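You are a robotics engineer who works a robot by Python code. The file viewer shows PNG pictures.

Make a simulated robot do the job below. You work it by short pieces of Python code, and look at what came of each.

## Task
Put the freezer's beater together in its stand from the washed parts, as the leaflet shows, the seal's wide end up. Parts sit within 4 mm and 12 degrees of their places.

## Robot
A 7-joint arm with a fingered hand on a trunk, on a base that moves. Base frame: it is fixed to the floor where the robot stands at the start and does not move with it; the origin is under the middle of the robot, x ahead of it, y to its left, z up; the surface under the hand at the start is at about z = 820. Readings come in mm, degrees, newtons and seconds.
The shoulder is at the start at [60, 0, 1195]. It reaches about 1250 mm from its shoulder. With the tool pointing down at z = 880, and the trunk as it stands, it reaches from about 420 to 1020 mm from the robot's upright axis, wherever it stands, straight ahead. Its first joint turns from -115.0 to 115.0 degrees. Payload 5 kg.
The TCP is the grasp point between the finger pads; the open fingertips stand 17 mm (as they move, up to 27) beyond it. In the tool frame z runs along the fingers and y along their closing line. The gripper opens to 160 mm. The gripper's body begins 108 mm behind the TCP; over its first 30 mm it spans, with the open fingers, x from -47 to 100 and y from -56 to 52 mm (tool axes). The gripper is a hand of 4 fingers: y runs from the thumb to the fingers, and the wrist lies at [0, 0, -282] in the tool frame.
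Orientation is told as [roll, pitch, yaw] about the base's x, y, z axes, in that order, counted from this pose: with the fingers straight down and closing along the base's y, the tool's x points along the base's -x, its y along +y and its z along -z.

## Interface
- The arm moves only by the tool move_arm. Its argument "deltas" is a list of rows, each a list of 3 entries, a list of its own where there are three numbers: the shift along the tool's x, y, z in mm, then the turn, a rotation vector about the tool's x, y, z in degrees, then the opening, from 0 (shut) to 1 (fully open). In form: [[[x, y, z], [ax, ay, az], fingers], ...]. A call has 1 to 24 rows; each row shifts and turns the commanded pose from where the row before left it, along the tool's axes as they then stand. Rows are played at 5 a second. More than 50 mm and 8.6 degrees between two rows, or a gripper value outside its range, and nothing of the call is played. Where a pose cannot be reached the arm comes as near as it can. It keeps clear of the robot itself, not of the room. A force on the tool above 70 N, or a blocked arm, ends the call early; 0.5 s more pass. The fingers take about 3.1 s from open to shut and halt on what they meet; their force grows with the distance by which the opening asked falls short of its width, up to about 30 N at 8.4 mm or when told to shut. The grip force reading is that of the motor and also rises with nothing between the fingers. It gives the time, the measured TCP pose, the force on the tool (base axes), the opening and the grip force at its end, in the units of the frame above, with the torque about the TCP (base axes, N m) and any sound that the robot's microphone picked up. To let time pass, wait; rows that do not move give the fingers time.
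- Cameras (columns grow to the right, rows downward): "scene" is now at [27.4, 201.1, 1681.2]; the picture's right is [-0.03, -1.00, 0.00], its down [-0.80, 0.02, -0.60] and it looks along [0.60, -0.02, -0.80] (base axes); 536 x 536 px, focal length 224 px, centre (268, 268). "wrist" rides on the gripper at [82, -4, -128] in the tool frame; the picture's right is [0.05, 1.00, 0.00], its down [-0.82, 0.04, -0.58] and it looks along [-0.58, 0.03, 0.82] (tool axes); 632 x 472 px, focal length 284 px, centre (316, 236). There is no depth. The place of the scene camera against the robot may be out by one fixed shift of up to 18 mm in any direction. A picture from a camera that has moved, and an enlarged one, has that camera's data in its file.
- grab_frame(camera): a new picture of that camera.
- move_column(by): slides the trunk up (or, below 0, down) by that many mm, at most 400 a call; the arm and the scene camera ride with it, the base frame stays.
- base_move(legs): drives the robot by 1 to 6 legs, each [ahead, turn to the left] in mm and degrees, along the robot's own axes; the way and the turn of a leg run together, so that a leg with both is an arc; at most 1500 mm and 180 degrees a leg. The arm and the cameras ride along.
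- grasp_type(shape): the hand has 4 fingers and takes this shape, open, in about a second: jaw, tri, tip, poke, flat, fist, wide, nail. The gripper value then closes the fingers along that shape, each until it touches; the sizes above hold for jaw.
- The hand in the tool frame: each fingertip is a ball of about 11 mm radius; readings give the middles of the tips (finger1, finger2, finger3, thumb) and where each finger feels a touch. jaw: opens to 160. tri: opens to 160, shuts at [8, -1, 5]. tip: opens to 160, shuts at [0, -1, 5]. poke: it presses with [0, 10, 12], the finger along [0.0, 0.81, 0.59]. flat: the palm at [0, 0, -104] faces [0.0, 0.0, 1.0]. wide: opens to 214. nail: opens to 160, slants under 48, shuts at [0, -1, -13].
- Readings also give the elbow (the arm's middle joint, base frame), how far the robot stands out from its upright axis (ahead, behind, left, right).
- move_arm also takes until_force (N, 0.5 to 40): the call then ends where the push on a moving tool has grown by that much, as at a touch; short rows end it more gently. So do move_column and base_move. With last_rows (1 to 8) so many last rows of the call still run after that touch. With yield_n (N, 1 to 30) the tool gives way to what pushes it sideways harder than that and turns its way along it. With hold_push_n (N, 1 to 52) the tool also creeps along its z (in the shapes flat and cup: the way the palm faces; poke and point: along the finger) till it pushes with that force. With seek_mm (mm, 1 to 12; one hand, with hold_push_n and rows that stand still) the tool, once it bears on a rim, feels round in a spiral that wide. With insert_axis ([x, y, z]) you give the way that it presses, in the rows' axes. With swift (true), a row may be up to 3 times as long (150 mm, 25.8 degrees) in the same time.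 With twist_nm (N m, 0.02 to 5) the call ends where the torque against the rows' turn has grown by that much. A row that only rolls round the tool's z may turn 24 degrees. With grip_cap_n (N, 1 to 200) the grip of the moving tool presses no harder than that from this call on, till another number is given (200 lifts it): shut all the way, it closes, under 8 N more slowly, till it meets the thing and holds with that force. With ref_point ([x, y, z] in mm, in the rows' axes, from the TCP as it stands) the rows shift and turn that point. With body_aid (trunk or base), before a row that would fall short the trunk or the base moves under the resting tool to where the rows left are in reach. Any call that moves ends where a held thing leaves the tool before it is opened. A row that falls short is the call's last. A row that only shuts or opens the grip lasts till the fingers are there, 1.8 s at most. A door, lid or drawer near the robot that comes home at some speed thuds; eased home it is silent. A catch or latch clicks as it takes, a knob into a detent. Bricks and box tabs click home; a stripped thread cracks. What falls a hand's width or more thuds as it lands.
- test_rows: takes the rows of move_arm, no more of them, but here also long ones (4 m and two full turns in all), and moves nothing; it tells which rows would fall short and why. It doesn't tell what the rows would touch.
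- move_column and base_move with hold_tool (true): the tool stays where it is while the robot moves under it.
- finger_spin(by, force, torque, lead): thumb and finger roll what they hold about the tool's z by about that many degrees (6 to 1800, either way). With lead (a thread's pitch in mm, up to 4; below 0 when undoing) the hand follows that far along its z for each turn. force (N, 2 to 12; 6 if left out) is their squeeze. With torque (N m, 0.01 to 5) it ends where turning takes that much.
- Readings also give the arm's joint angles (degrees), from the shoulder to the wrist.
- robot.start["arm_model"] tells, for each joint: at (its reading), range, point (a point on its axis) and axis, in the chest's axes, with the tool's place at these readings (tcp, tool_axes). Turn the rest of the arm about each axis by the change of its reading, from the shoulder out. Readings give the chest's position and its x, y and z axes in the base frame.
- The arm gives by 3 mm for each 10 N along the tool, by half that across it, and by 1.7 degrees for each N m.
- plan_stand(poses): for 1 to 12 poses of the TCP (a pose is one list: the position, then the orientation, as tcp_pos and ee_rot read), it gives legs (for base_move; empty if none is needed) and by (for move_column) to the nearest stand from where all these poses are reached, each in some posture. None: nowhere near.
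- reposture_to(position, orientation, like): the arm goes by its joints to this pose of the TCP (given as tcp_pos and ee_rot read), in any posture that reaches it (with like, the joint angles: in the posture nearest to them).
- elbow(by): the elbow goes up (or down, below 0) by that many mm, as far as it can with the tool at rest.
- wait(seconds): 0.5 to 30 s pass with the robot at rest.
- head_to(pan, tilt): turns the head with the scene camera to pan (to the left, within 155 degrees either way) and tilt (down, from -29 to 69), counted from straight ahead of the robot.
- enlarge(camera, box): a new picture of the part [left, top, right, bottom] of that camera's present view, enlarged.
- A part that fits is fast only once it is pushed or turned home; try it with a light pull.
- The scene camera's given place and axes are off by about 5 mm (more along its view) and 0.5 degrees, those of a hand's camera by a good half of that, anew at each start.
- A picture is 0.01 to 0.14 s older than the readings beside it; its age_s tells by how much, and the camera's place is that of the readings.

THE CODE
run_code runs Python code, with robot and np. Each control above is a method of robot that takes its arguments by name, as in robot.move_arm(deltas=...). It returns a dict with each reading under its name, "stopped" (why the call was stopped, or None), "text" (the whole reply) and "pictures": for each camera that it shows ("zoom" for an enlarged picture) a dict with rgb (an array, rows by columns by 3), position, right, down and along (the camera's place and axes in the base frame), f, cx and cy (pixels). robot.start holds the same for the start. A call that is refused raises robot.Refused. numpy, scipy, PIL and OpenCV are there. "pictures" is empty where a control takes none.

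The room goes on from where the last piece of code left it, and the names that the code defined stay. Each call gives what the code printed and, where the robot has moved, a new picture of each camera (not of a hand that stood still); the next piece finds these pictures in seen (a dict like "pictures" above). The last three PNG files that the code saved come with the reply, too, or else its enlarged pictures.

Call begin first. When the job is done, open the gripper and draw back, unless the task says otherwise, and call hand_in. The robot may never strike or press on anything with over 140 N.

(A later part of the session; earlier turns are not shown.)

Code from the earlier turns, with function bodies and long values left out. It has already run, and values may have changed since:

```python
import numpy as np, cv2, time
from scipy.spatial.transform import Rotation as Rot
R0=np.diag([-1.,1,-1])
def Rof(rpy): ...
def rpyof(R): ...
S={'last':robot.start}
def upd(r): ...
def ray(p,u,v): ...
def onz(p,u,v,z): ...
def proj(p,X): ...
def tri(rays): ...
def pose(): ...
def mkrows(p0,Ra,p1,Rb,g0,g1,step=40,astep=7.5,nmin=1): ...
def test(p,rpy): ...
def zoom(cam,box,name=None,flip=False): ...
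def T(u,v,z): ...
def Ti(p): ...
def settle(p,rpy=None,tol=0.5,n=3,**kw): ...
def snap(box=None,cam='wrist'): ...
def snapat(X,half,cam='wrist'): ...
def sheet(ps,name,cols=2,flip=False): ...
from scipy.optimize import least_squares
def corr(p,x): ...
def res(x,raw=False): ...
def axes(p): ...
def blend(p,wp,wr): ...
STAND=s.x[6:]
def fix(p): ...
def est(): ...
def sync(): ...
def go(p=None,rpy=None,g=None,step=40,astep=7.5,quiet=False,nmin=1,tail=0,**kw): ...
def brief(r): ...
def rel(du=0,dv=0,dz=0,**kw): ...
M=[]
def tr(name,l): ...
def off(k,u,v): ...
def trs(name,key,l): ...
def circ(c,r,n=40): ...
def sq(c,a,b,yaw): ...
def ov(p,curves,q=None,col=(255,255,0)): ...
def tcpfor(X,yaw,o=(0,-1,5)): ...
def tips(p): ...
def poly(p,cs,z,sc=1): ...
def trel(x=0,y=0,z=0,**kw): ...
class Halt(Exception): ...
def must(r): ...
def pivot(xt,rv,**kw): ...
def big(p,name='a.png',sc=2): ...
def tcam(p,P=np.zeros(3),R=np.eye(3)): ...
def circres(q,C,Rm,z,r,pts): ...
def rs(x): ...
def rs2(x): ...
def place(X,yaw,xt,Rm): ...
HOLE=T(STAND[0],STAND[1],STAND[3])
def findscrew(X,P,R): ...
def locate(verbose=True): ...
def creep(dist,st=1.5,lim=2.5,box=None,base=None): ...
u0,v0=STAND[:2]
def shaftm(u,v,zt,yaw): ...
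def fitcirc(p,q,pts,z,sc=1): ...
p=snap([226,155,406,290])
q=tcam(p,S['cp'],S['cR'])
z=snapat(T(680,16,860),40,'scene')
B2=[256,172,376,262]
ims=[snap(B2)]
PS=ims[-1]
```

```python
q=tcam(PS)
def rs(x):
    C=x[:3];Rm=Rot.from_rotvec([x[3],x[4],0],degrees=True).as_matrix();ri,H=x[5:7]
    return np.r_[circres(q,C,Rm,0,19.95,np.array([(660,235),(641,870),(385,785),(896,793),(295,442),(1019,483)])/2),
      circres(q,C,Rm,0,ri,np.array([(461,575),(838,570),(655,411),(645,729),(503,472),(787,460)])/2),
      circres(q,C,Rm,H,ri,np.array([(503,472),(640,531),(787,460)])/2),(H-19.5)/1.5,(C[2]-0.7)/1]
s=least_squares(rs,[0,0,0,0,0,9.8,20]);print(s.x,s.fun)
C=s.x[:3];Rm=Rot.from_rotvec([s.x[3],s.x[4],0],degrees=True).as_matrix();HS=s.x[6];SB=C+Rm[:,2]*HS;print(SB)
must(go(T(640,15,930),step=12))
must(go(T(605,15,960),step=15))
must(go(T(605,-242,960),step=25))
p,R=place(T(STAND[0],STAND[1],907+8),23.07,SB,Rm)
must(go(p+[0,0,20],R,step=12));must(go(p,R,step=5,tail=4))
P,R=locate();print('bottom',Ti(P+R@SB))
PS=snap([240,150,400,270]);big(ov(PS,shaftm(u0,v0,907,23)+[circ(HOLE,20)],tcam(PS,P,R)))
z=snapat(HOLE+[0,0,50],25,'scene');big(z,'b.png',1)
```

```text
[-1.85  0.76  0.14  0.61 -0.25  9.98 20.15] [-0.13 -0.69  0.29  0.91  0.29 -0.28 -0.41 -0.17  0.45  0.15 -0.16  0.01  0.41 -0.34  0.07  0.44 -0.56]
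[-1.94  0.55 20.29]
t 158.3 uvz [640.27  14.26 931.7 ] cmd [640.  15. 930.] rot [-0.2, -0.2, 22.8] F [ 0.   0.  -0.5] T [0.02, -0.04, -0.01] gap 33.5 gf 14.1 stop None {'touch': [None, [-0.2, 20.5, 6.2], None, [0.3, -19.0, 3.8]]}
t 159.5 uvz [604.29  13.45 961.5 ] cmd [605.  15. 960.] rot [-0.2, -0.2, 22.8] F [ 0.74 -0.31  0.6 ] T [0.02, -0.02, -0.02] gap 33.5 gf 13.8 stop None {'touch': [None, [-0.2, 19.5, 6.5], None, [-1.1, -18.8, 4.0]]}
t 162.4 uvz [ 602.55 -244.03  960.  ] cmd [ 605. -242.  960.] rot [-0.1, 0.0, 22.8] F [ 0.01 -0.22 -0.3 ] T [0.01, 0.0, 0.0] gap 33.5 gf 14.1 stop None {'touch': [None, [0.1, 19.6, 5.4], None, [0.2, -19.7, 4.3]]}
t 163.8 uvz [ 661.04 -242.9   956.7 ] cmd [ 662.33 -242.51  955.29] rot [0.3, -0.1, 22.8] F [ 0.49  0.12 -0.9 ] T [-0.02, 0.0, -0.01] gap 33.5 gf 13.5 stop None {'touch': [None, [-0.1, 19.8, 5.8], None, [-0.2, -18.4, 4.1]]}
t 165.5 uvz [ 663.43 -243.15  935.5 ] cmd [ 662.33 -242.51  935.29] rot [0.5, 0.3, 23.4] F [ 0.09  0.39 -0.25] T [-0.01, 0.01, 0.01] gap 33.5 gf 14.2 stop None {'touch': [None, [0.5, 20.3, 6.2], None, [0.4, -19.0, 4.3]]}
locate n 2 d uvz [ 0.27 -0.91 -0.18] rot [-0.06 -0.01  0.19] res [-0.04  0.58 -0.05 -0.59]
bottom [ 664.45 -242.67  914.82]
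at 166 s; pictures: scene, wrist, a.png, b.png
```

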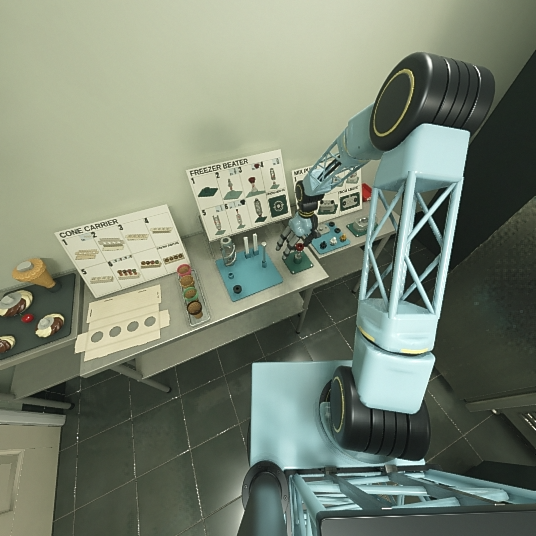

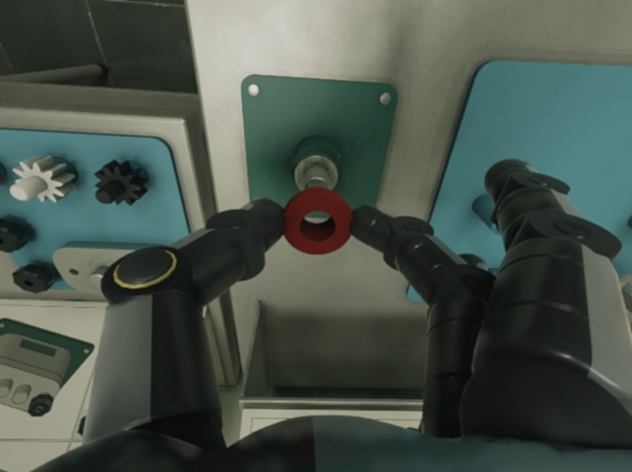

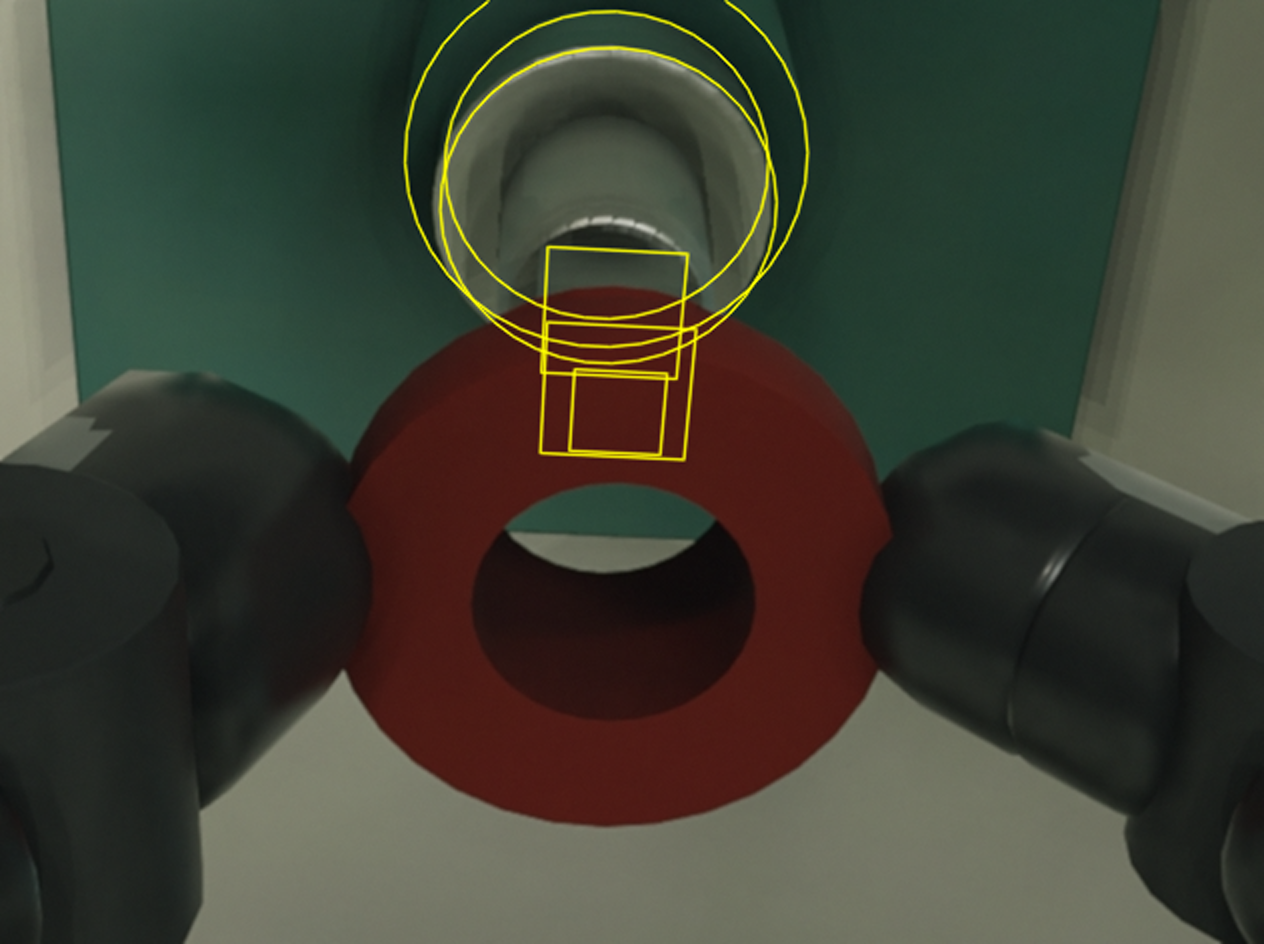

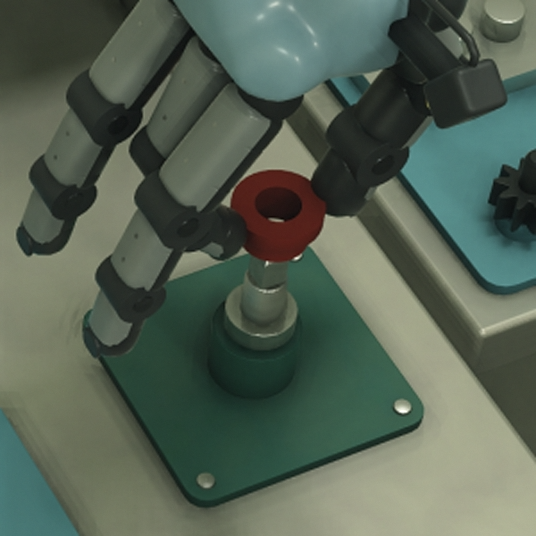

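```python
must(rel(0,0.2,-6,step=3))
ims=creep(46,2,lim=3,box=[256,150,376,240])
z=snapat(HOLE+[0,0,30],25,'scene')
sheet([ims[len(ims)//2],ims[-1],z],'a.png',3)
```

```text
t 166.6 uvz [ 661.64 -243.8   929.2 ] cmd [ 662.33 -242.31  929.29] rot [0.5, 0.3, 23.4] F [ 0.   0.  -0.4] T [-0.01, -0.02, 0.02] gap 33.5 gf 13.7 stop None {'touch': [None, [-0.6, 20.2, 6.6], None, [0.4, -19.3, 3.4]]}
z 927.3 F [-0.14 -0.06 -0.31] T [ 0.03 -0.03 -0.03] gap 33.5 []
z 925.3 F [ 0.03  0.24 -0.2 ] T [ 0.01  0.01 -0.01] gap 33.5 []
z 923.3 F [ 0.45  0.19 -0.11] T [0.02 0.01 0.01] gap 33.5 []
z 921.3 F [ 0.04 -0.17  0.15] T [ 0.01 -0.    0.  ] gap 33.5 []
z 919.3 F [-0.02  0.19 -0.22] T [0.   0.01 0.  ] gap 33.5 []
z 917.3 F [-0.04 -0.53 -0.49] T [ 0.01  0.04 -0.01] gap 33.5 []
z 915.3 F [-0.24 -0.02 -0.03] T [-0.02  0.01  0.  ] gap 33.5 []
z 913.3 F [ 0.27 -0.01 -0.34] T [ 0.02  0.   -0.05] gap 33.5 []
z 911.3 F [-0.36  0.   -0.14] T [0.   0.01 0.  ] gap 33.5 []
z 909.3 F [ 0.07 -0.03 -0.07] T [-0.03 -0.03  0.  ] gap 33.5 []
z 907.3 F [-0.05  0.22 -0.24] T [ 0.02  0.   -0.02] gap 33.5 []
z 905.3 F [-0.02  0.29 -0.41] T [0.01 0.01 0.03] gap 33.5 []
z 903.3 F [-0.07  0.11 -0.25] T [0.03 0.01 0.02] gap 33.5 []
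z 901.3 F [ 0.19  0.25 -0.03] T [ 0.02  0.02 -0.02] gap 33.5 []
z 899.3 F [ 0.    0.   -0.06] T [0. 0. 0.] gap 33.5 []
z 897.3 F [ 0.58  0.14 -0.26] T [-0.01  0.03 -0.01] gap 33.5 []
z 895.3 F [ 0.1  -0.1  -0.21] T [ 0.04 -0.03 -0.01] gap 33.5 []
z 893.3 F [ 0.25  0.25 -0.4 ] T [ 0.02 -0.01  0.02] gap 33.5 []
z 891.3 F [ 0.27 -0.11  0.05] T [0.01 0.03 0.02] gap 33.5 []
z 889.3 F [ 0.57 -0.23 -0.31] T [ 0.01 -0.03 -0.01] gap 33.5 []
z 887.3 F [ 0.22  0.03 -0.14] T [0.01 0.02 0.02] gap 33.5 []
z 885.3 F [ 0.1  -0.14  3.21] T [-0.01 -0.04 -0.01] gap 33.5 []
touch
at 187 s; pictures: scene, wrist, a.png
```

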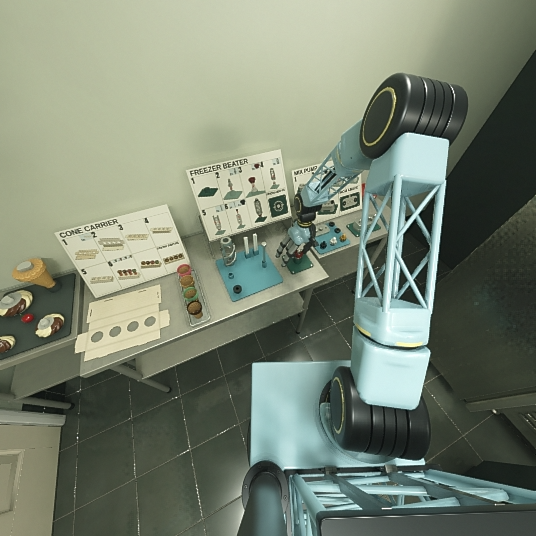

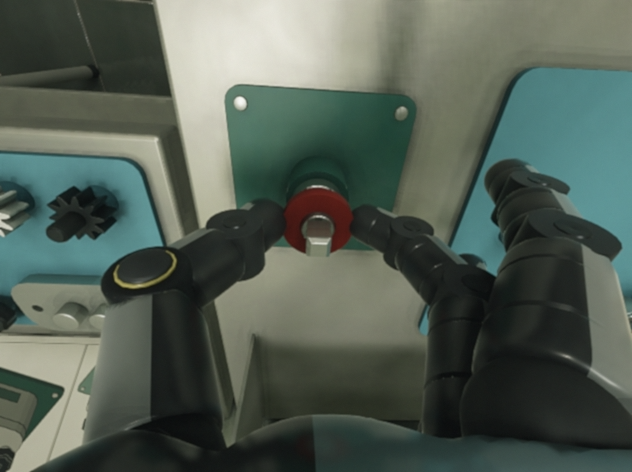

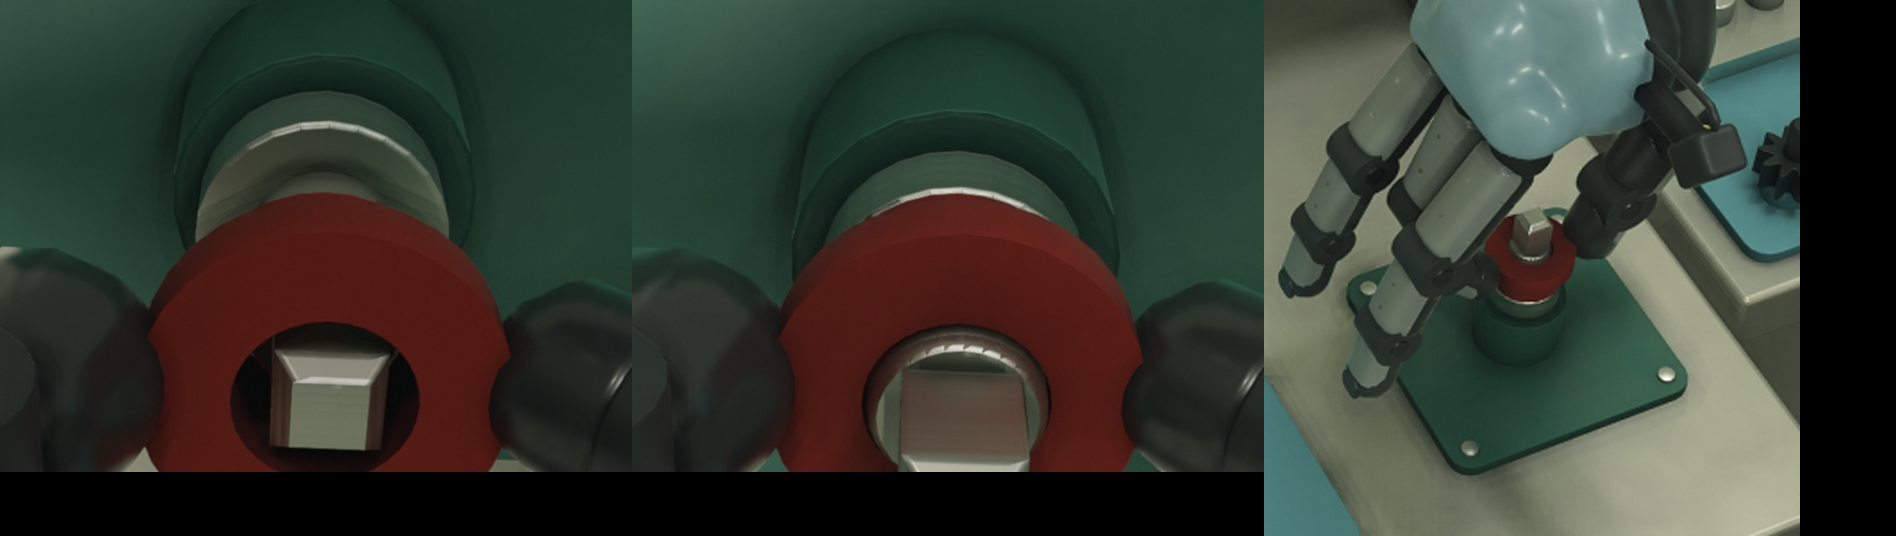

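```python
must(rel(dz=1.0,tail=1))
must(go(g=0.31,tail=3))
must(rel(dz=35,step=7))
must(go(T(620,-255,960),step=15))
must(go(T(620,-255,1060),[0,0,23],g=0.5))
CG=[]
for p,rpy in [(T(740,60,1050),[0,0,23]),(T(835,60,1075),[0,12,23]),(T(770,75,1050),[0,0,-35]),(T(765,35,1050),[0,0,80])]:
    must(go(p,rpy,tail=4));c=snapat(T(782,60,930),110);c['cp'],c['cR']=S['cp'].copy(),S['cR'].copy();c['full']=snap();CG.append(c)
sheet(CG,'a.png')
```

```text
t 187.6 uvz [ 662.08 -243.77  888.5 ] cmd [ 662.33 -242.31  886.29] rot [0.5, 0.3, 23.4] F [-0.5  0.1  1.5] T [0.0, -0.04, -0.02] gap 33.5 gf 13.9 stop None {'touch': [None, [0.2, 19.7, 6.0], None, [-0.6, -19.0, 4.3]]}
t 190.0 uvz [ 662.08 -243.77  888.1 ] cmd [ 662.33 -242.31  886.29] rot [0.5, 0.3, 23.4] F [0.01 0.01 0.52] T [0.01, -0.03, 0.02] gap 49.5 gf 0.2 stop None {}
t 191.5 uvz [ 662.33 -244.21  922.1 ] cmd [ 662.33 -242.31  921.29] rot [0.5, 0.3, 23.4] F [-0.13  0.71  0.1 ] T [0.0, -0.03, 0.05] gap 49.5 gf 0.1 stop None {}
t 192.9 uvz [ 620.77 -255.35  960.2 ] cmd [ 620. -255.  960.] rot [0.5, 0.2, 23.4] F [ 0.32 -0.03  0.3 ] T [-0.02, -0.03, 0.01] gap 49.5 gf 0.1 stop None {}
t 194.0 uvz [ 620.44 -255.11 1061.6 ] cmd [ 620. -255. 1060.] rot [-0.4, -0.1, 22.8] F [ 1.09 -0.25 -0.3 ] T [0.02, 0.04, 0.0] gap 79.0 gf 0.0 stop None {}
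t 196.7 uvz [ 740.1    56.73 1051.  ] cmd [ 740.   60. 1050.] rot [-0.4, -0.1, 22.8] F [0.34 0.21 0.16] T [0.02, 0.01, -0.01] gap 79.1 gf 0.0 stop None {}
t 198.2 uvz [ 834.38   59.51 1075.2 ] cmd [ 835.   60. 1075.] rot [-0.1, 11.8, 22.9] F [0.35 0.27 0.66] T [0.02, 0.01, 0.05] gap 79.1 gf 0.1 stop None {}
t 200.7 uvz [ 769.02   72.91 1049.8 ] cmd [ 770.   75. 1050.] rot [0.0, 0.0, -35.1] F [ 0.04  0.11 -0.26] T [-0.02, 0.01, 0.02] gap 79.1 gf 0.1 stop None {}
t 204.8 uvz [ 763.81   35.8  1051.  ] cmd [ 765.   35. 1050.] rot [-0.2, 0.1, 80.1] F [0.03 0.1  0.07] T [0.0, 0.01, -0.05] gap 79.1 gf 0.0 stop None {}
at 205 s; pictures: scene, wrist, a.png
```

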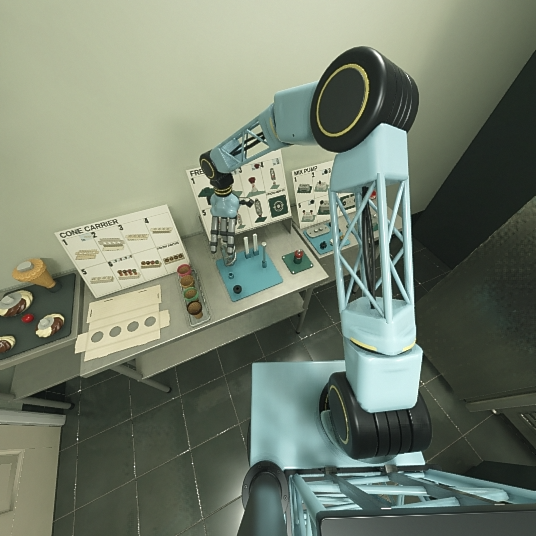

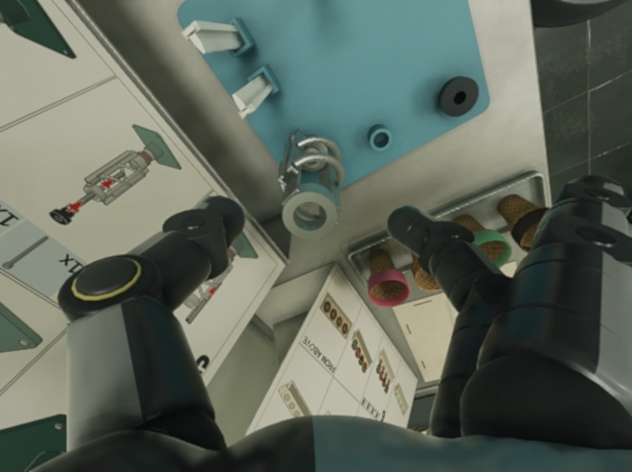

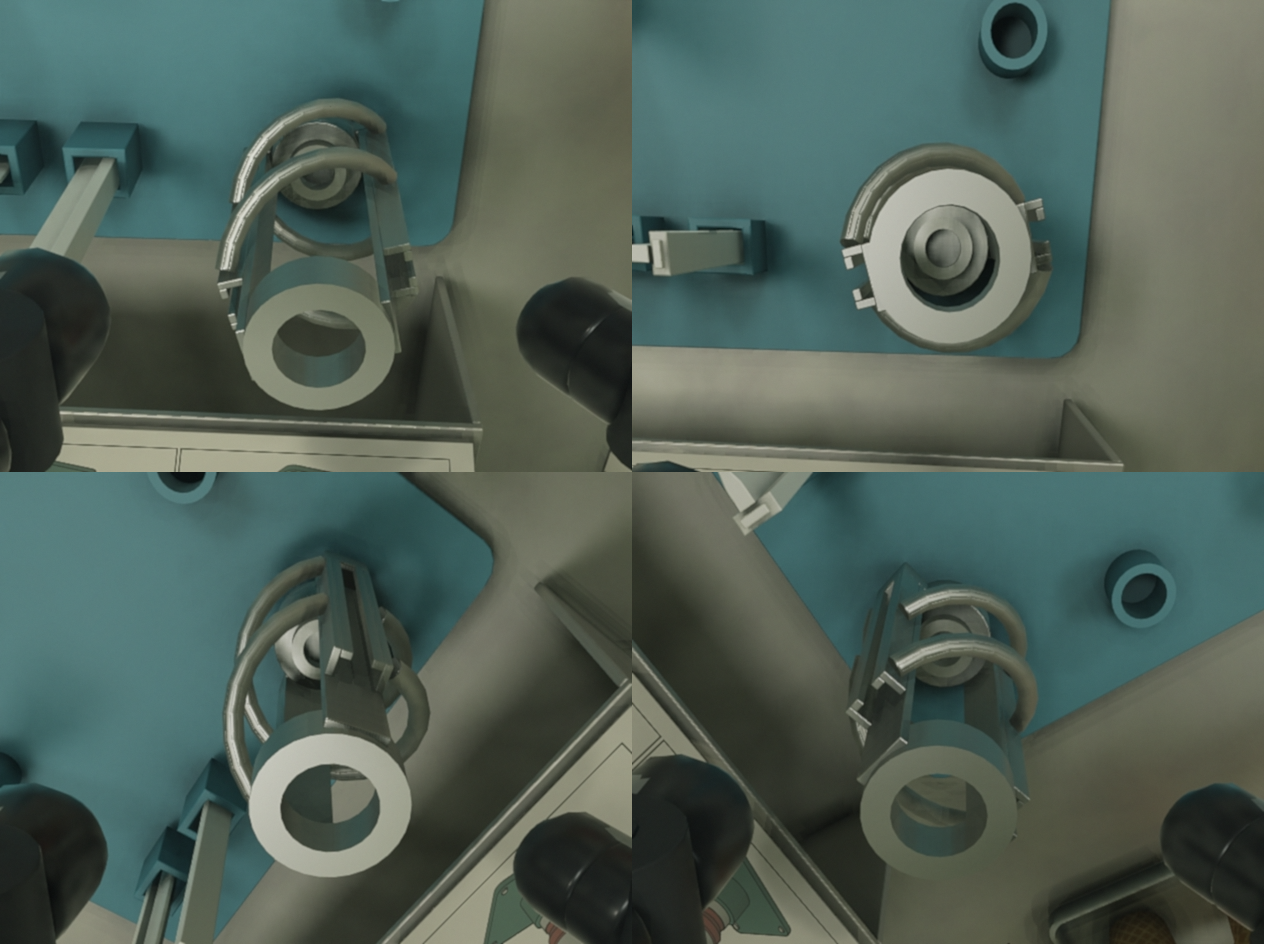

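```python
def tc(c): return tcam(c,c['cp'],c['cR'])
def snapc(X,half):
    c=snapat(X,half);c['cp'],c['cR']=S['cp'].copy(),S['cR'].copy();return c
def tr2(name,l):
    X,e=tri([ray(tc(p),u,v) for p,u,v in l]);print(name,Ti(X),np.array(e));return X
X=tr2('ring',[(CG[k],*off(k,*uv)) for k,uv in enumerate([(318,348),(950,256),(330,806),(938,815)])])
print(fitcirc(0,tc(CG[2]),[off(2,*a) for a in[(249,806),(411,800),(330,734),(330,877)]],X[2]),fitcirc(0,tc(CG[2]),[off(2,*a) for a in[(281,808),(380,803),(330,764),(330,851)]],X[2]))
C3=snapc(T(782,60,975),60);big(C3,'a.png')
must(go(T(835,60,1060),[0,12,23],tail=4));C1=snapc(T(782,60,975),60);big(C1,'b.png')
must(go(T(765,60,1035),[0,0,23+17],tail=4));C0=snapc(T(782,60,950),85);big(C0,'c.png')
```

```text
ring [785.98  61.77 987.54] [2.34 1.1  0.84 0.74]
[787.17  60.09  21.8 ] [787.18  60.32  13.31]
t 207.3 uvz [ 833.99   59.35 1060.6 ] cmd [ 835.   60. 1060.] rot [0.2, 12.0, 23.1] F [ 0.1  -0.2   0.12] T [-0.04, 0.01, -0.01] gap 79.1 gf 0.2 stop None {}
t 208.8 uvz [ 765.12   60.13 1035.3 ] cmd [ 765.   60. 1035.] rot [-0.2, 0.1, 39.8] F [-0.19  0.19 -0.27] T [0.03, -0.01, -0.01] gap 79.1 gf 0.1 stop None {}
at 209 s; pictures: scene, wrist, a.png, b.png, c.png
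```

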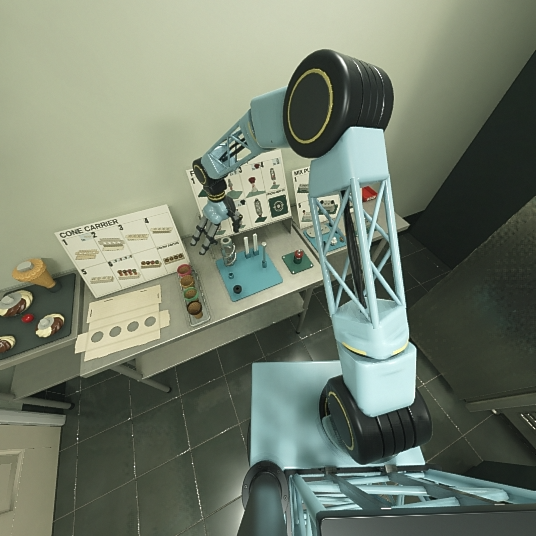

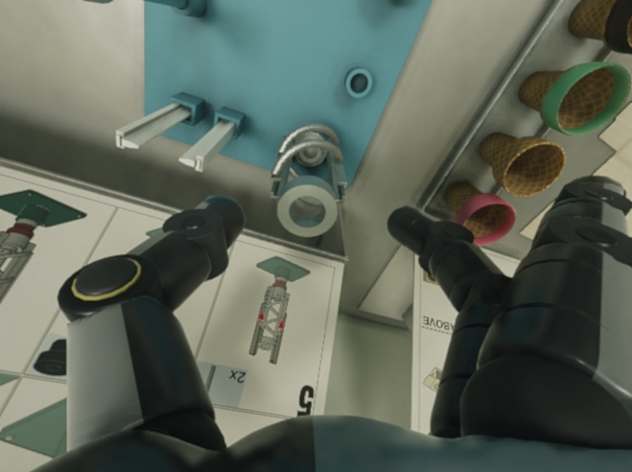

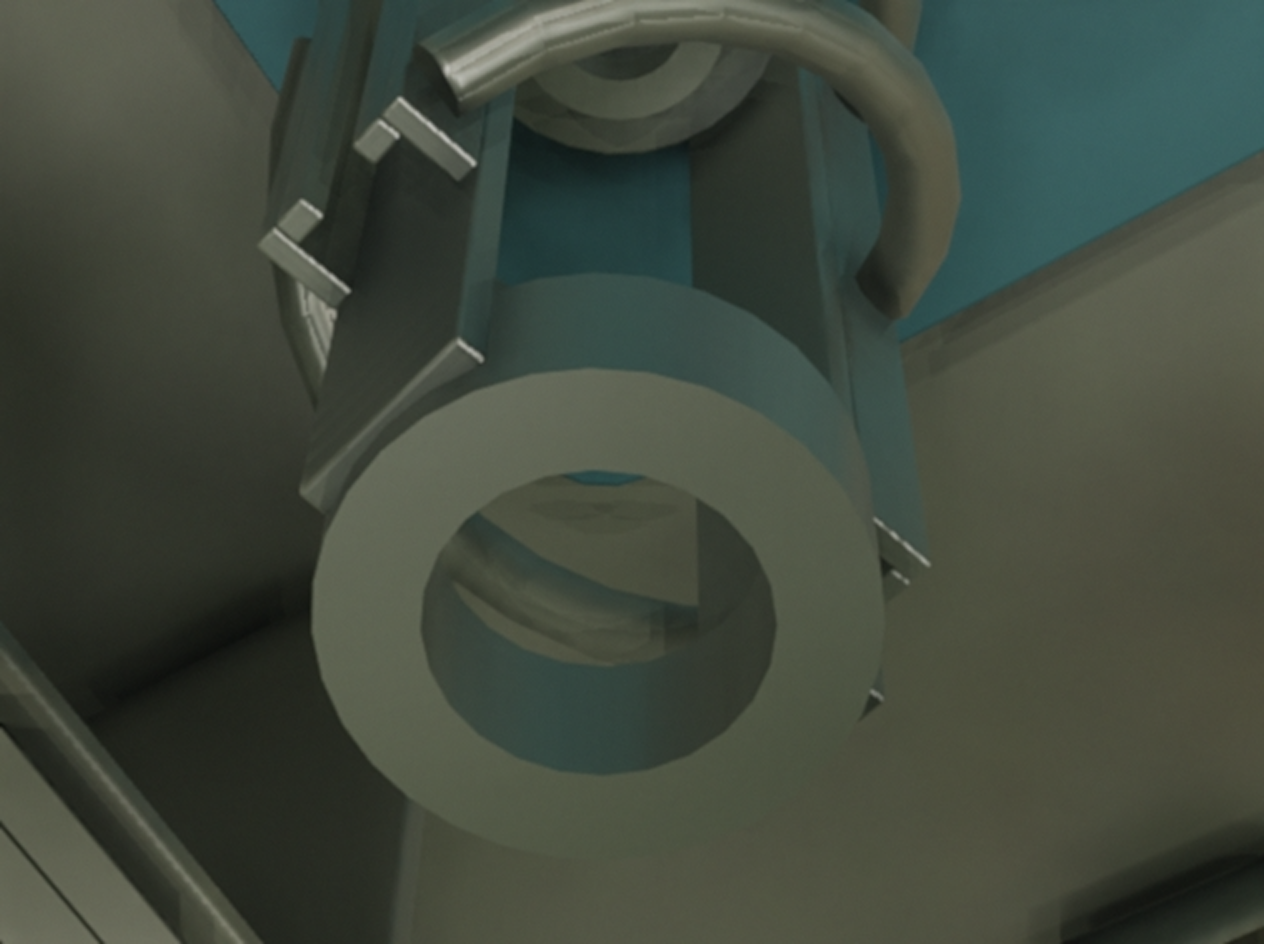

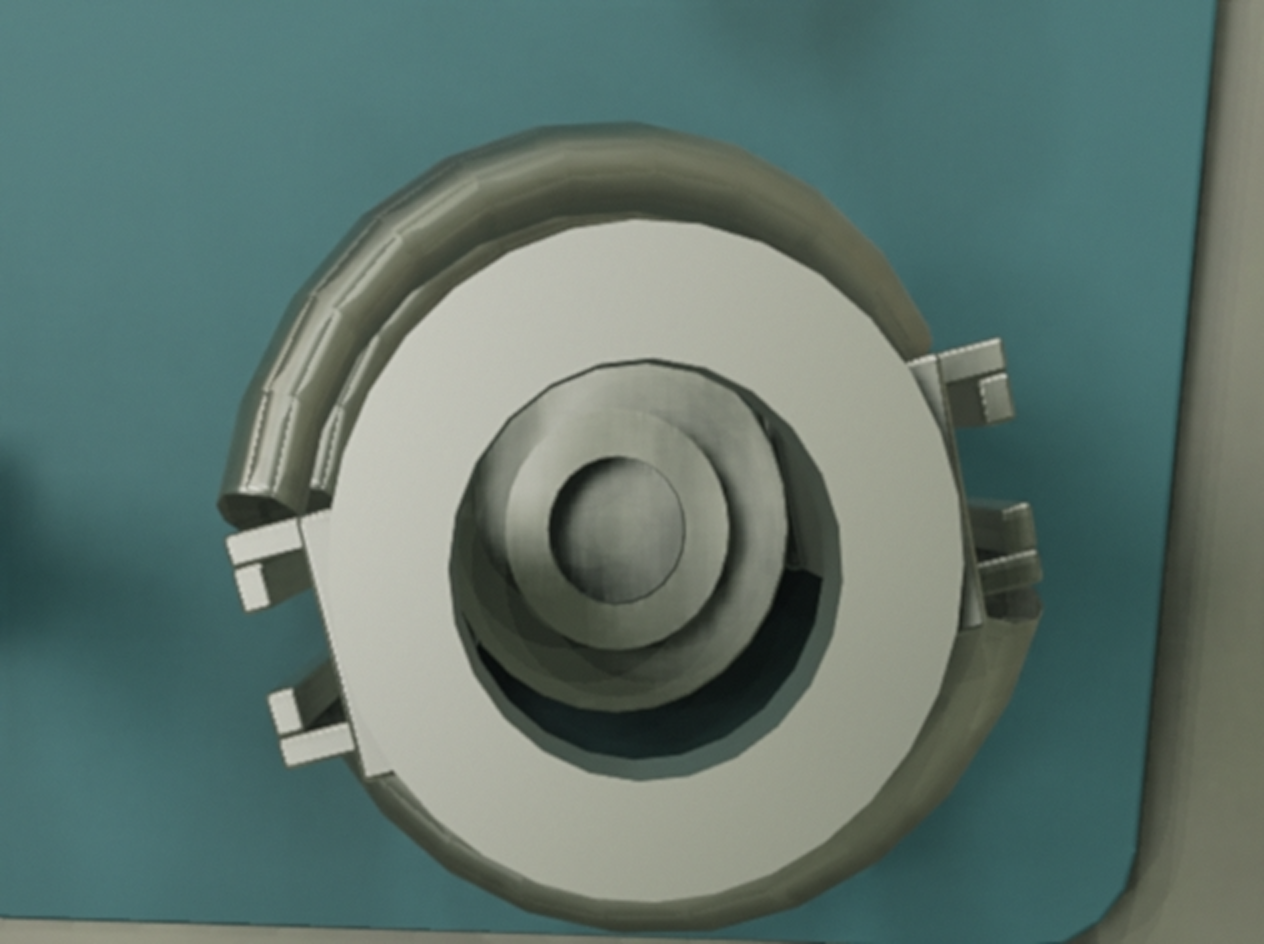

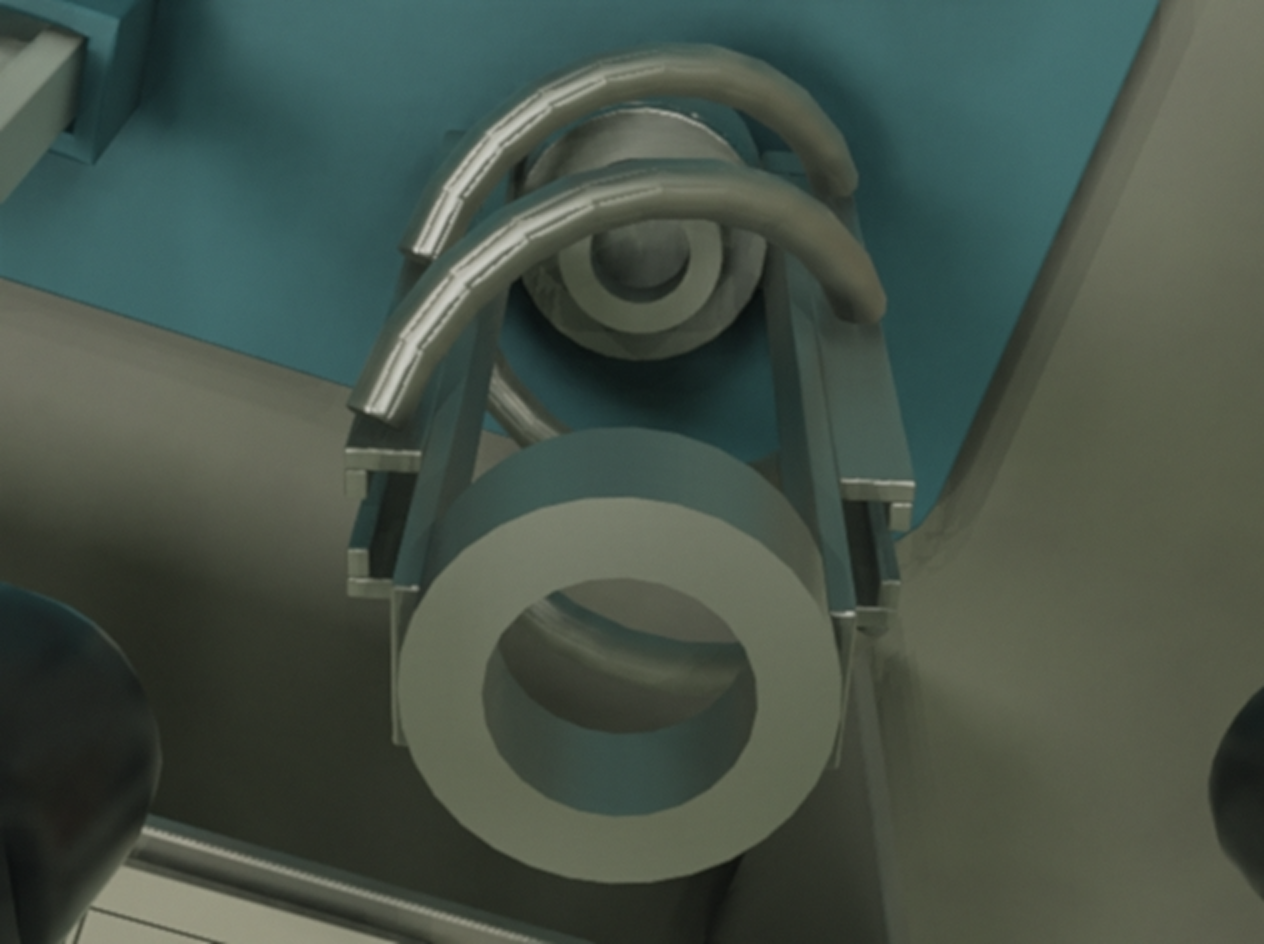

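```python
names='u v yaw zt R r zb B A zr Bo tw Al tl zh Rh rh zk Rk'.split()
x0c=dict(u=784,v=60,yaw=17,zt=990,R=21.5,r=13,zb=988,B=22,A=9,zr=962,Bo=28,tw=2,Al=3,tl=2,zh=865,Rh=13,rh=8,zk=858,Rk=20)
def cagepts(d):
    A,B,Bo,tw,Al,tl,zr,zb=[d[k] for k in'A B Bo tw Al tl zr zb'.split()]
    return [
    (C1,[((-A,-Bo,zr),(226,538)),((A,-Bo,zr),(287,767)),((-A+tw,-Bo,zr),(234,566)),((A-tw,-Bo,zr),(279,738)),((-Al,-Bo,zr),(246,612)),((-Al,-Bo+tl,zr),(269,605)),((Al,-Bo,zr),(267,694)),((Al,-Bo+tl,zr),(291,688)),((-A,-B,zb),(299,518)),((A,-B,zb),(367,777)),((-A,Bo,zr),(1001,339)),((A,Bo,zr),(1042,579)),((-A,B,zb),(937,355)),((A,B,zb),(982,625))],
      [('zt','R',[(330,560),(965,560),(655,219),(640,902)]),('zt','r',[(449,570),(843,570),(648,358),(643,780)]),('zh','Rh',[(505,530),(729,530),(617,408),(615,650)]),('zh','rh',[(549,530),(686,530),(617,456),(617,604)]),('zk','Rk',[(615,712),(787,520)])]),
    (C3,[((-A,-Bo,zr),(400,97)),((A,-Bo,zr),(258,246)),((-A,-B,zr),(477,164)),((-A,-B,zb),(460,338)),((A,-B,zb),(300,491)),((-A,Bo,zr),(931,565))],
      [('zt','R',[(312,612),(885,620),(598,368),(597,858)]),('zt','r',[(421,620),(776,622),(600,471),(598,774)]),('zh','Rh',[(620,119)]),('zh','rh',[(620,81)]),('zk','Rk',[(620,153)])]),
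    (C0,[((-A,-Bo,zr),(346,449)),((A,-Bo,zr),(348,595)),((-A,Bo,zr),(914,482)),((A,Bo,zr),(897,624)),((-A,-B,zb),(391,586)),((A,-B,zb),(393,743)),((-A,B,zb),(856,613)),((A,B,zb),(840,768))],
      [('zt','R',[(398,685),(841,695),(622,497),(620,883)]),('zt','r',[(483,695),(757,698),(622,577),(620,816)]),('zh','Rh',[(560,250),(722,250),(640,333)]),('zh','rh',[(591,250),(691,252),(640,302)]),('zk','Rk',[(641,360),(641,108)])])]
def rc(x):
    d=dict(zip(names,x));out=[]
    Rz=Rot.from_euler('z',23+d['yaw'],degrees=True).as_matrix();c=T(d['u'],d['v'],0)
    for k,(p,pts,cs) in enumerate(cagepts(d)):
        e=x[len(names)+6*k:][:6]
        q=tcam(p,p['cp']+e[:3],Rot.from_rotvec(e[3:],degrees=True).as_matrix()@p['cR'])
        for m,uv in pts: out+=list(proj(q,c+Rz@np.array(m))-np.array(uv)/2)
        for z,r,uv in cs: out+=circres(q,c,np.eye(3),d[z],d[r],np.array(uv)/2)
        out+=list(e[:3]/0.7)+list(e[3:]/0.15)
    return np.array(out)
s=least_squares(rc,[x0c[k] for k in names]+[0]*18);CD=dict(zip(names,s.x));print({k:round(v,2) for k,v in CD.items()});print(s.x[len(names):].reshape(3,6),s.fun.std())
```

```text
{'u': np.float64(786.11), 'v': np.float64(60.66), 'yaw': np.float64(16.31), 'zt': np.float64(988.28), 'R': np.float64(21.63), 'r': np.float64(13.41), 'zb': np.float64(983.92), 'B': np.float64(22.46), 'A': np.float64(8.85), 'zr': np.float64(952.8), 'Bo': np.float64(31.06), 'tw': np.float64(2.21), 'Al': np.float64(3.19), 'tl': np.float64(1.93), 'zh': np.float64(858.09), 'Rh': np.float64(12.1), 'rh': np.float64(7.43), 'zk': np.float64(851.08), 'Rk': np.float64(19.05)}
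[[-0.97  0.28  0.12 -0.08  0.09  0.04]
 [ 0.69 -0.21 -0.06  0.03 -0.15  0.05]
 [ 0.28 -0.07 -0.06 -0.19 -0.12 -0.14]] 0.5294339367969852
at 209 s; pictures: none, as the robot has not moved
```

```python
def cagem(c,Rm,d=None,hub=True):
    # c: centre of ring top; Rm: columns a,b,up
    d=d or CD;zt=d['zt'];out=[]
    def W(P): return c+np.array(P)@Rm.T
    out+=[W(circ([0,0,0],d['R'])),W(circ([0,0,0],d['r']))]
    if hub: out+=[W(circ([0,0,d['zh']-zt],d['Rh'])),W(circ([0,0,d['zh']-zt],d['rh'])),W(circ([0,0,d['zk']-zt],d['Rk']))]
    A,B,Bo,tw,Al,tl=[d[k] for k in'A B Bo tw Al tl'.split()];zr=d['zr']-zt
    for s in(-1,1):
        for t in(-1,1):
            out.append(W([(t*A,s*B,zr),(t*A,s*Bo,zr),(t*Al,s*Bo,zr),(t*Al,s*(Bo-tl),zr),(t*(A-tw),s*(Bo-tl),zr),(t*(A-tw),s*B,zr),(t*A,s*B,zr)]))
        out.append(W([(-A,s*B,zr),(-A,s*B,d['zb']-zt),(A,s*B,d['zb']-zt)]))
    return out
def Rzz(y): return Rot.from_euler('z',y,degrees=True).as_matrix()
cy=23+CD['yaw'];cc=T(CD['u'],CD['v'],CD['zt'])
must(go(tcpfor(cc+[0,0,25],cy,(-0.8,0.3,5)),[0,0,cy],g=0.39,step=15,tail=3))
must(go(tcpfor(T(CD['u'],CD['v'],974),cy,(-0.8,0.3,5)),step=8,until_force=4,tail=3))
PS=snap([206,130,426,295]);big(ov(PS,cagem(cc,Rzz(cy)),tcam(PS,S['cp'],S['cR'])))
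z=snapat(cc,45,'scene');big(z,'b.png',1)
```

```text
t 210.3 uvz [ 784.11   60.86 1019.  ] cmd [ 785.42   60.15 1018.28] rot [-0.1, 0.1, 39.3] F [ 0.39 -0.06 -0.43] T [-0.01, 0.0, 0.01] gap 63.3 gf 0.0 stop None {}
t 212.7 uvz [784.45  58.33 980.2 ] cmd [785.42  60.15 979.  ] rot [-0.1, 0.1, 39.3] F [-0.17  0.09  0.29] T [-0.01, -0.01, 0.01] gap 63.3 gf 0.1 stop None {}
at 213 s; pictures: scene, wrist, a.png, b.png
```

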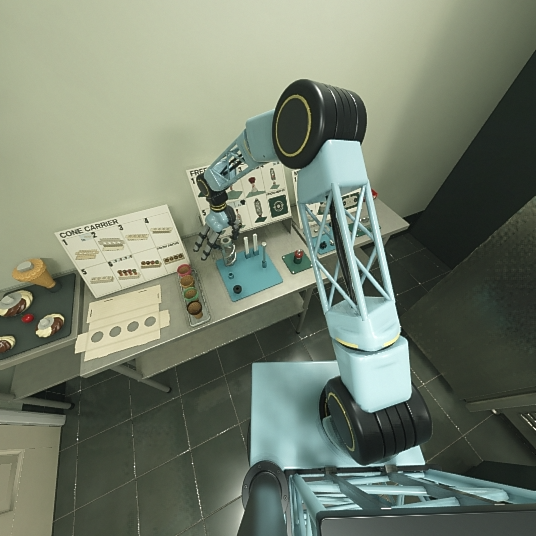

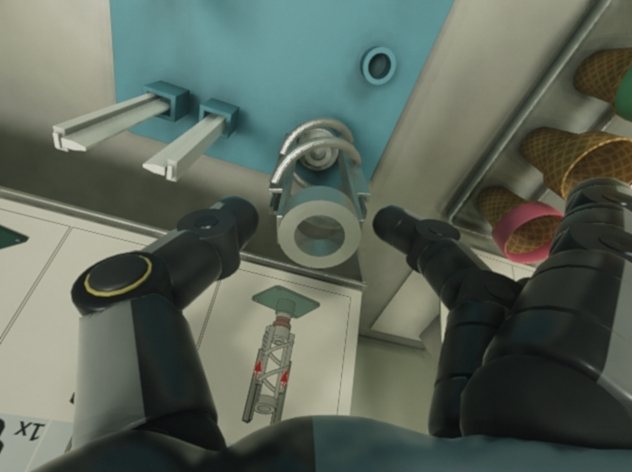

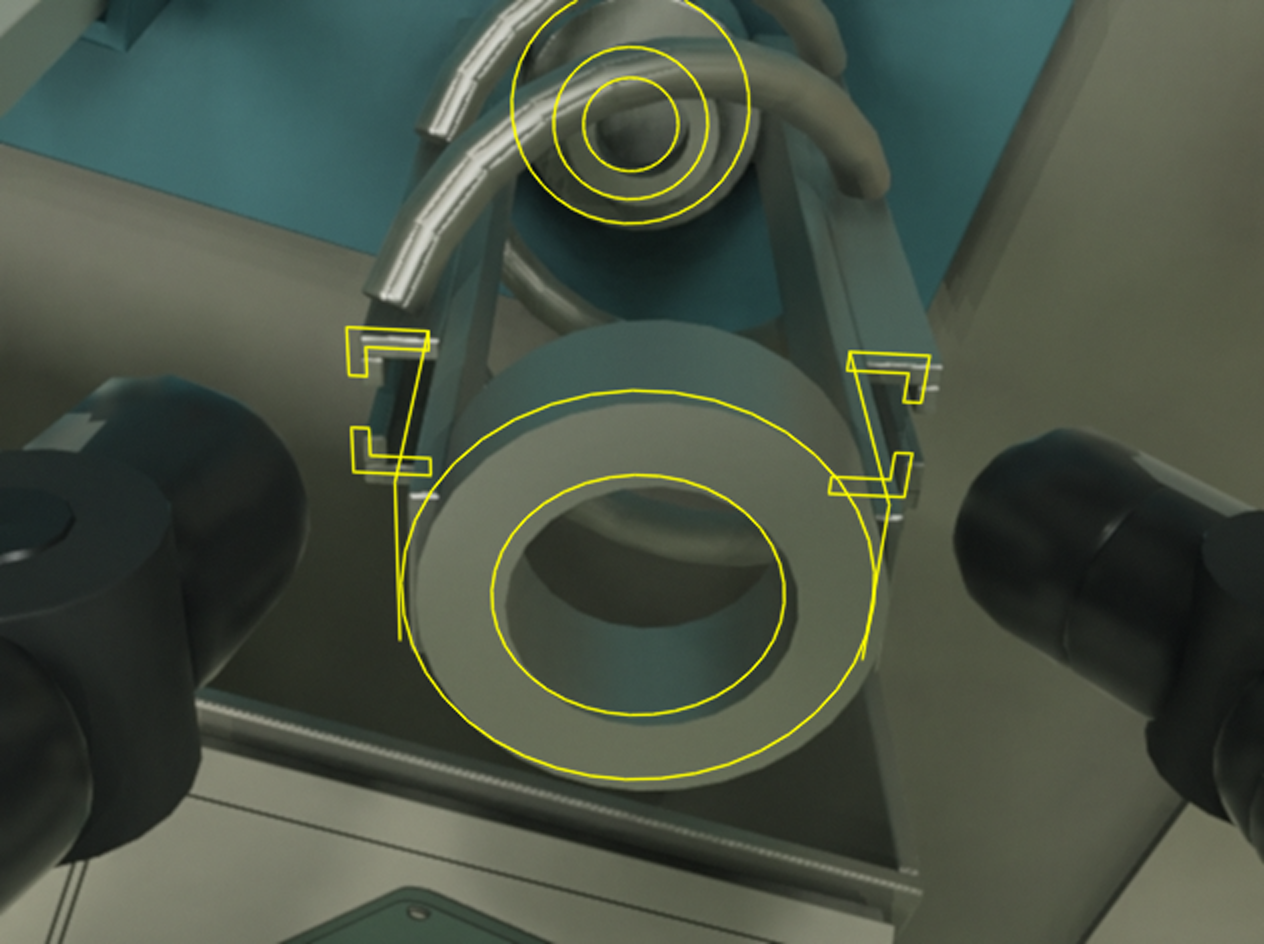

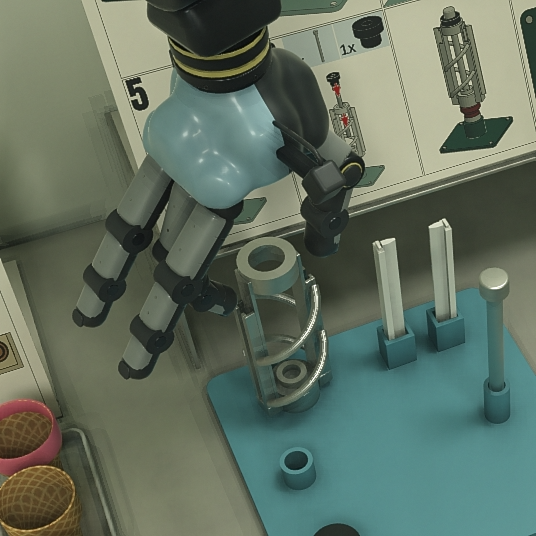

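```python
def fitcage(q,pts,cs,c0,R0_,sc=2,tilt=3.0,pos=5.0):
    d=CD;zt=d['zt']
    mp={'rn-':(-d['A'],-d['Bo'],d['zr']-zt),'rn+':(-d['A'],d['Bo'],d['zr']-zt),'rf-':(d['A'],-d['Bo'],d['zr']-zt),'rf+':(d['A'],d['Bo'],d['zr']-zt),
        'bn-':(-d['A'],-d['B'],d['zb']-zt),'bn+':(-d['A'],d['B'],d['zb']-zt),'bf-':(d['A'],-d['B'],d['zb']-zt),'bf+':(d['A'],d['B'],d['zb']-zt)}
    def f(x):
        c=c0+x[:3];Rm=Rot.from_rotvec(x[3:],degrees=True).as_matrix()@R0_;out=[]
        for k,uv in pts.items(): out+=list(proj(q,c+Rm@np.array(mp[k]))-np.array(uv)/sc)
        for (z,r),uv in cs.items(): out+=circres(q,c,Rm,d[z]-zt,d[r],np.array(uv)/sc)
        return np.r_[out,x[:3]/pos,x[3:5]/tilt]
    s=least_squares(f,np.zeros(6));print('fit',s.x,'res',s.fun.std().round(2),np.abs(s.fun).max().round(2))
    return c0+s.x[:3],Rot.from_rotvec(s.x[3:],degrees=True).as_matrix()@R0_
c,Rm=fitcage(tcam(PS),{'rn-':(361,339),'rn+':(941,366),'rf-':(366,483),'rf+':(918,509),'bn-':(411,494),'bn+':(903,517)},
 {('zt','r'):[(506,605),(798,610),(652,489),(652,725)],('zt','R'):[(418,600),(889,605),(655,404),(652,790)],('zh','Rh'):[(641,204),(719,130)],('zk','Rk'):[(641,229),(761,110)]},np.array([0,0,-9.]),R0)
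print(c)
must(trel(-0.5,1.1,0.5))
go(g=0.31,tail=2)
r=go(g=0,tail=4,grip_cap_n=25)
B3=[216,105,416,275]
ims=[snap(B3)]
for i in range(3):
    must(rel(dz=2,tail=3));ims.append(snap(B3))
sheet(ims,'a.png',2)
```

```text
fit [-1.92  1.69 -0.51 -0.19  0.13 -0.11] res 0.47 1.21
[-1.92  1.69 -9.51]
t 213.2 uvz [786.35  59.48 979.8 ] cmd [785.59  61.34 978.5 ] rot [-0.1, 0.1, 39.3] F [ 0.   0.  -0.8] T [-0.01, 0.0, 0.01] gap 63.3 gf 0.1 stop None {}
t 214.4 uvz [783.15  59.86 979.7 ] cmd [785.59  61.34 978.5 ] rot [-0.1, 0.1, 39.3] F [0.14 0.02 0.05] T [0.01, 0.01, 0.0] gap 49.3 gf 0.0 stop None {}
t 217.1 uvz [784.09  59.78 979.6 ] cmd [785.59  61.34 978.5 ] rot [0.0, 0.1, 39.3] F [-0.12 -0.2   0.09] T [0.02, 0.02, 0.04] gap 39.2 gf 25.9 stop None {'touch': [None, [0.3, 22.5, 5.3], None, [-0.1, -21.5, 4.2]]}
t 218.2 uvz [785.22  60.39 981.7 ] cmd [785.59  61.34 980.5 ] rot [-0.1, 0.1, 39.3] F [-0.02  0.28 -2.25] T [0.0, 0.02, 0.0] gap 39.2 gf 25.1 stop None {'touch': [None, [0.0, 22.4, 6.9], None, [-0.5, -21.5, 3.5]]}
t 219.1 uvz [784.55  61.11 982.1 ] cmd [785.59  61.34 982.5 ] rot [-0.1, 0.1, 39.3] F [-0.19  0.17 -6.01] T [-0.02, -0.03, 0.01] gap 39.2 gf 24.9 stop None {'touch': [None, [0.4, 23.0, 6.2], None, [-0.3, -22.4, 4.6]]}
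t 220.0 uvz [784.97  60.82 985.1 ] cmd [785.59  61.34 984.5 ] rot [-0.1, 0.1, 39.3] F [-0.15  0.17 -6.61] T [0.03, 0.02, 0.01] gap 39.2 gf 24.6 stop None {'touch': [None, [-0.6, 24.1, 5.9], None, [0.2, -22.0, 4.1]]}
at 220 s; pictures: scene, wrist, a.png
```

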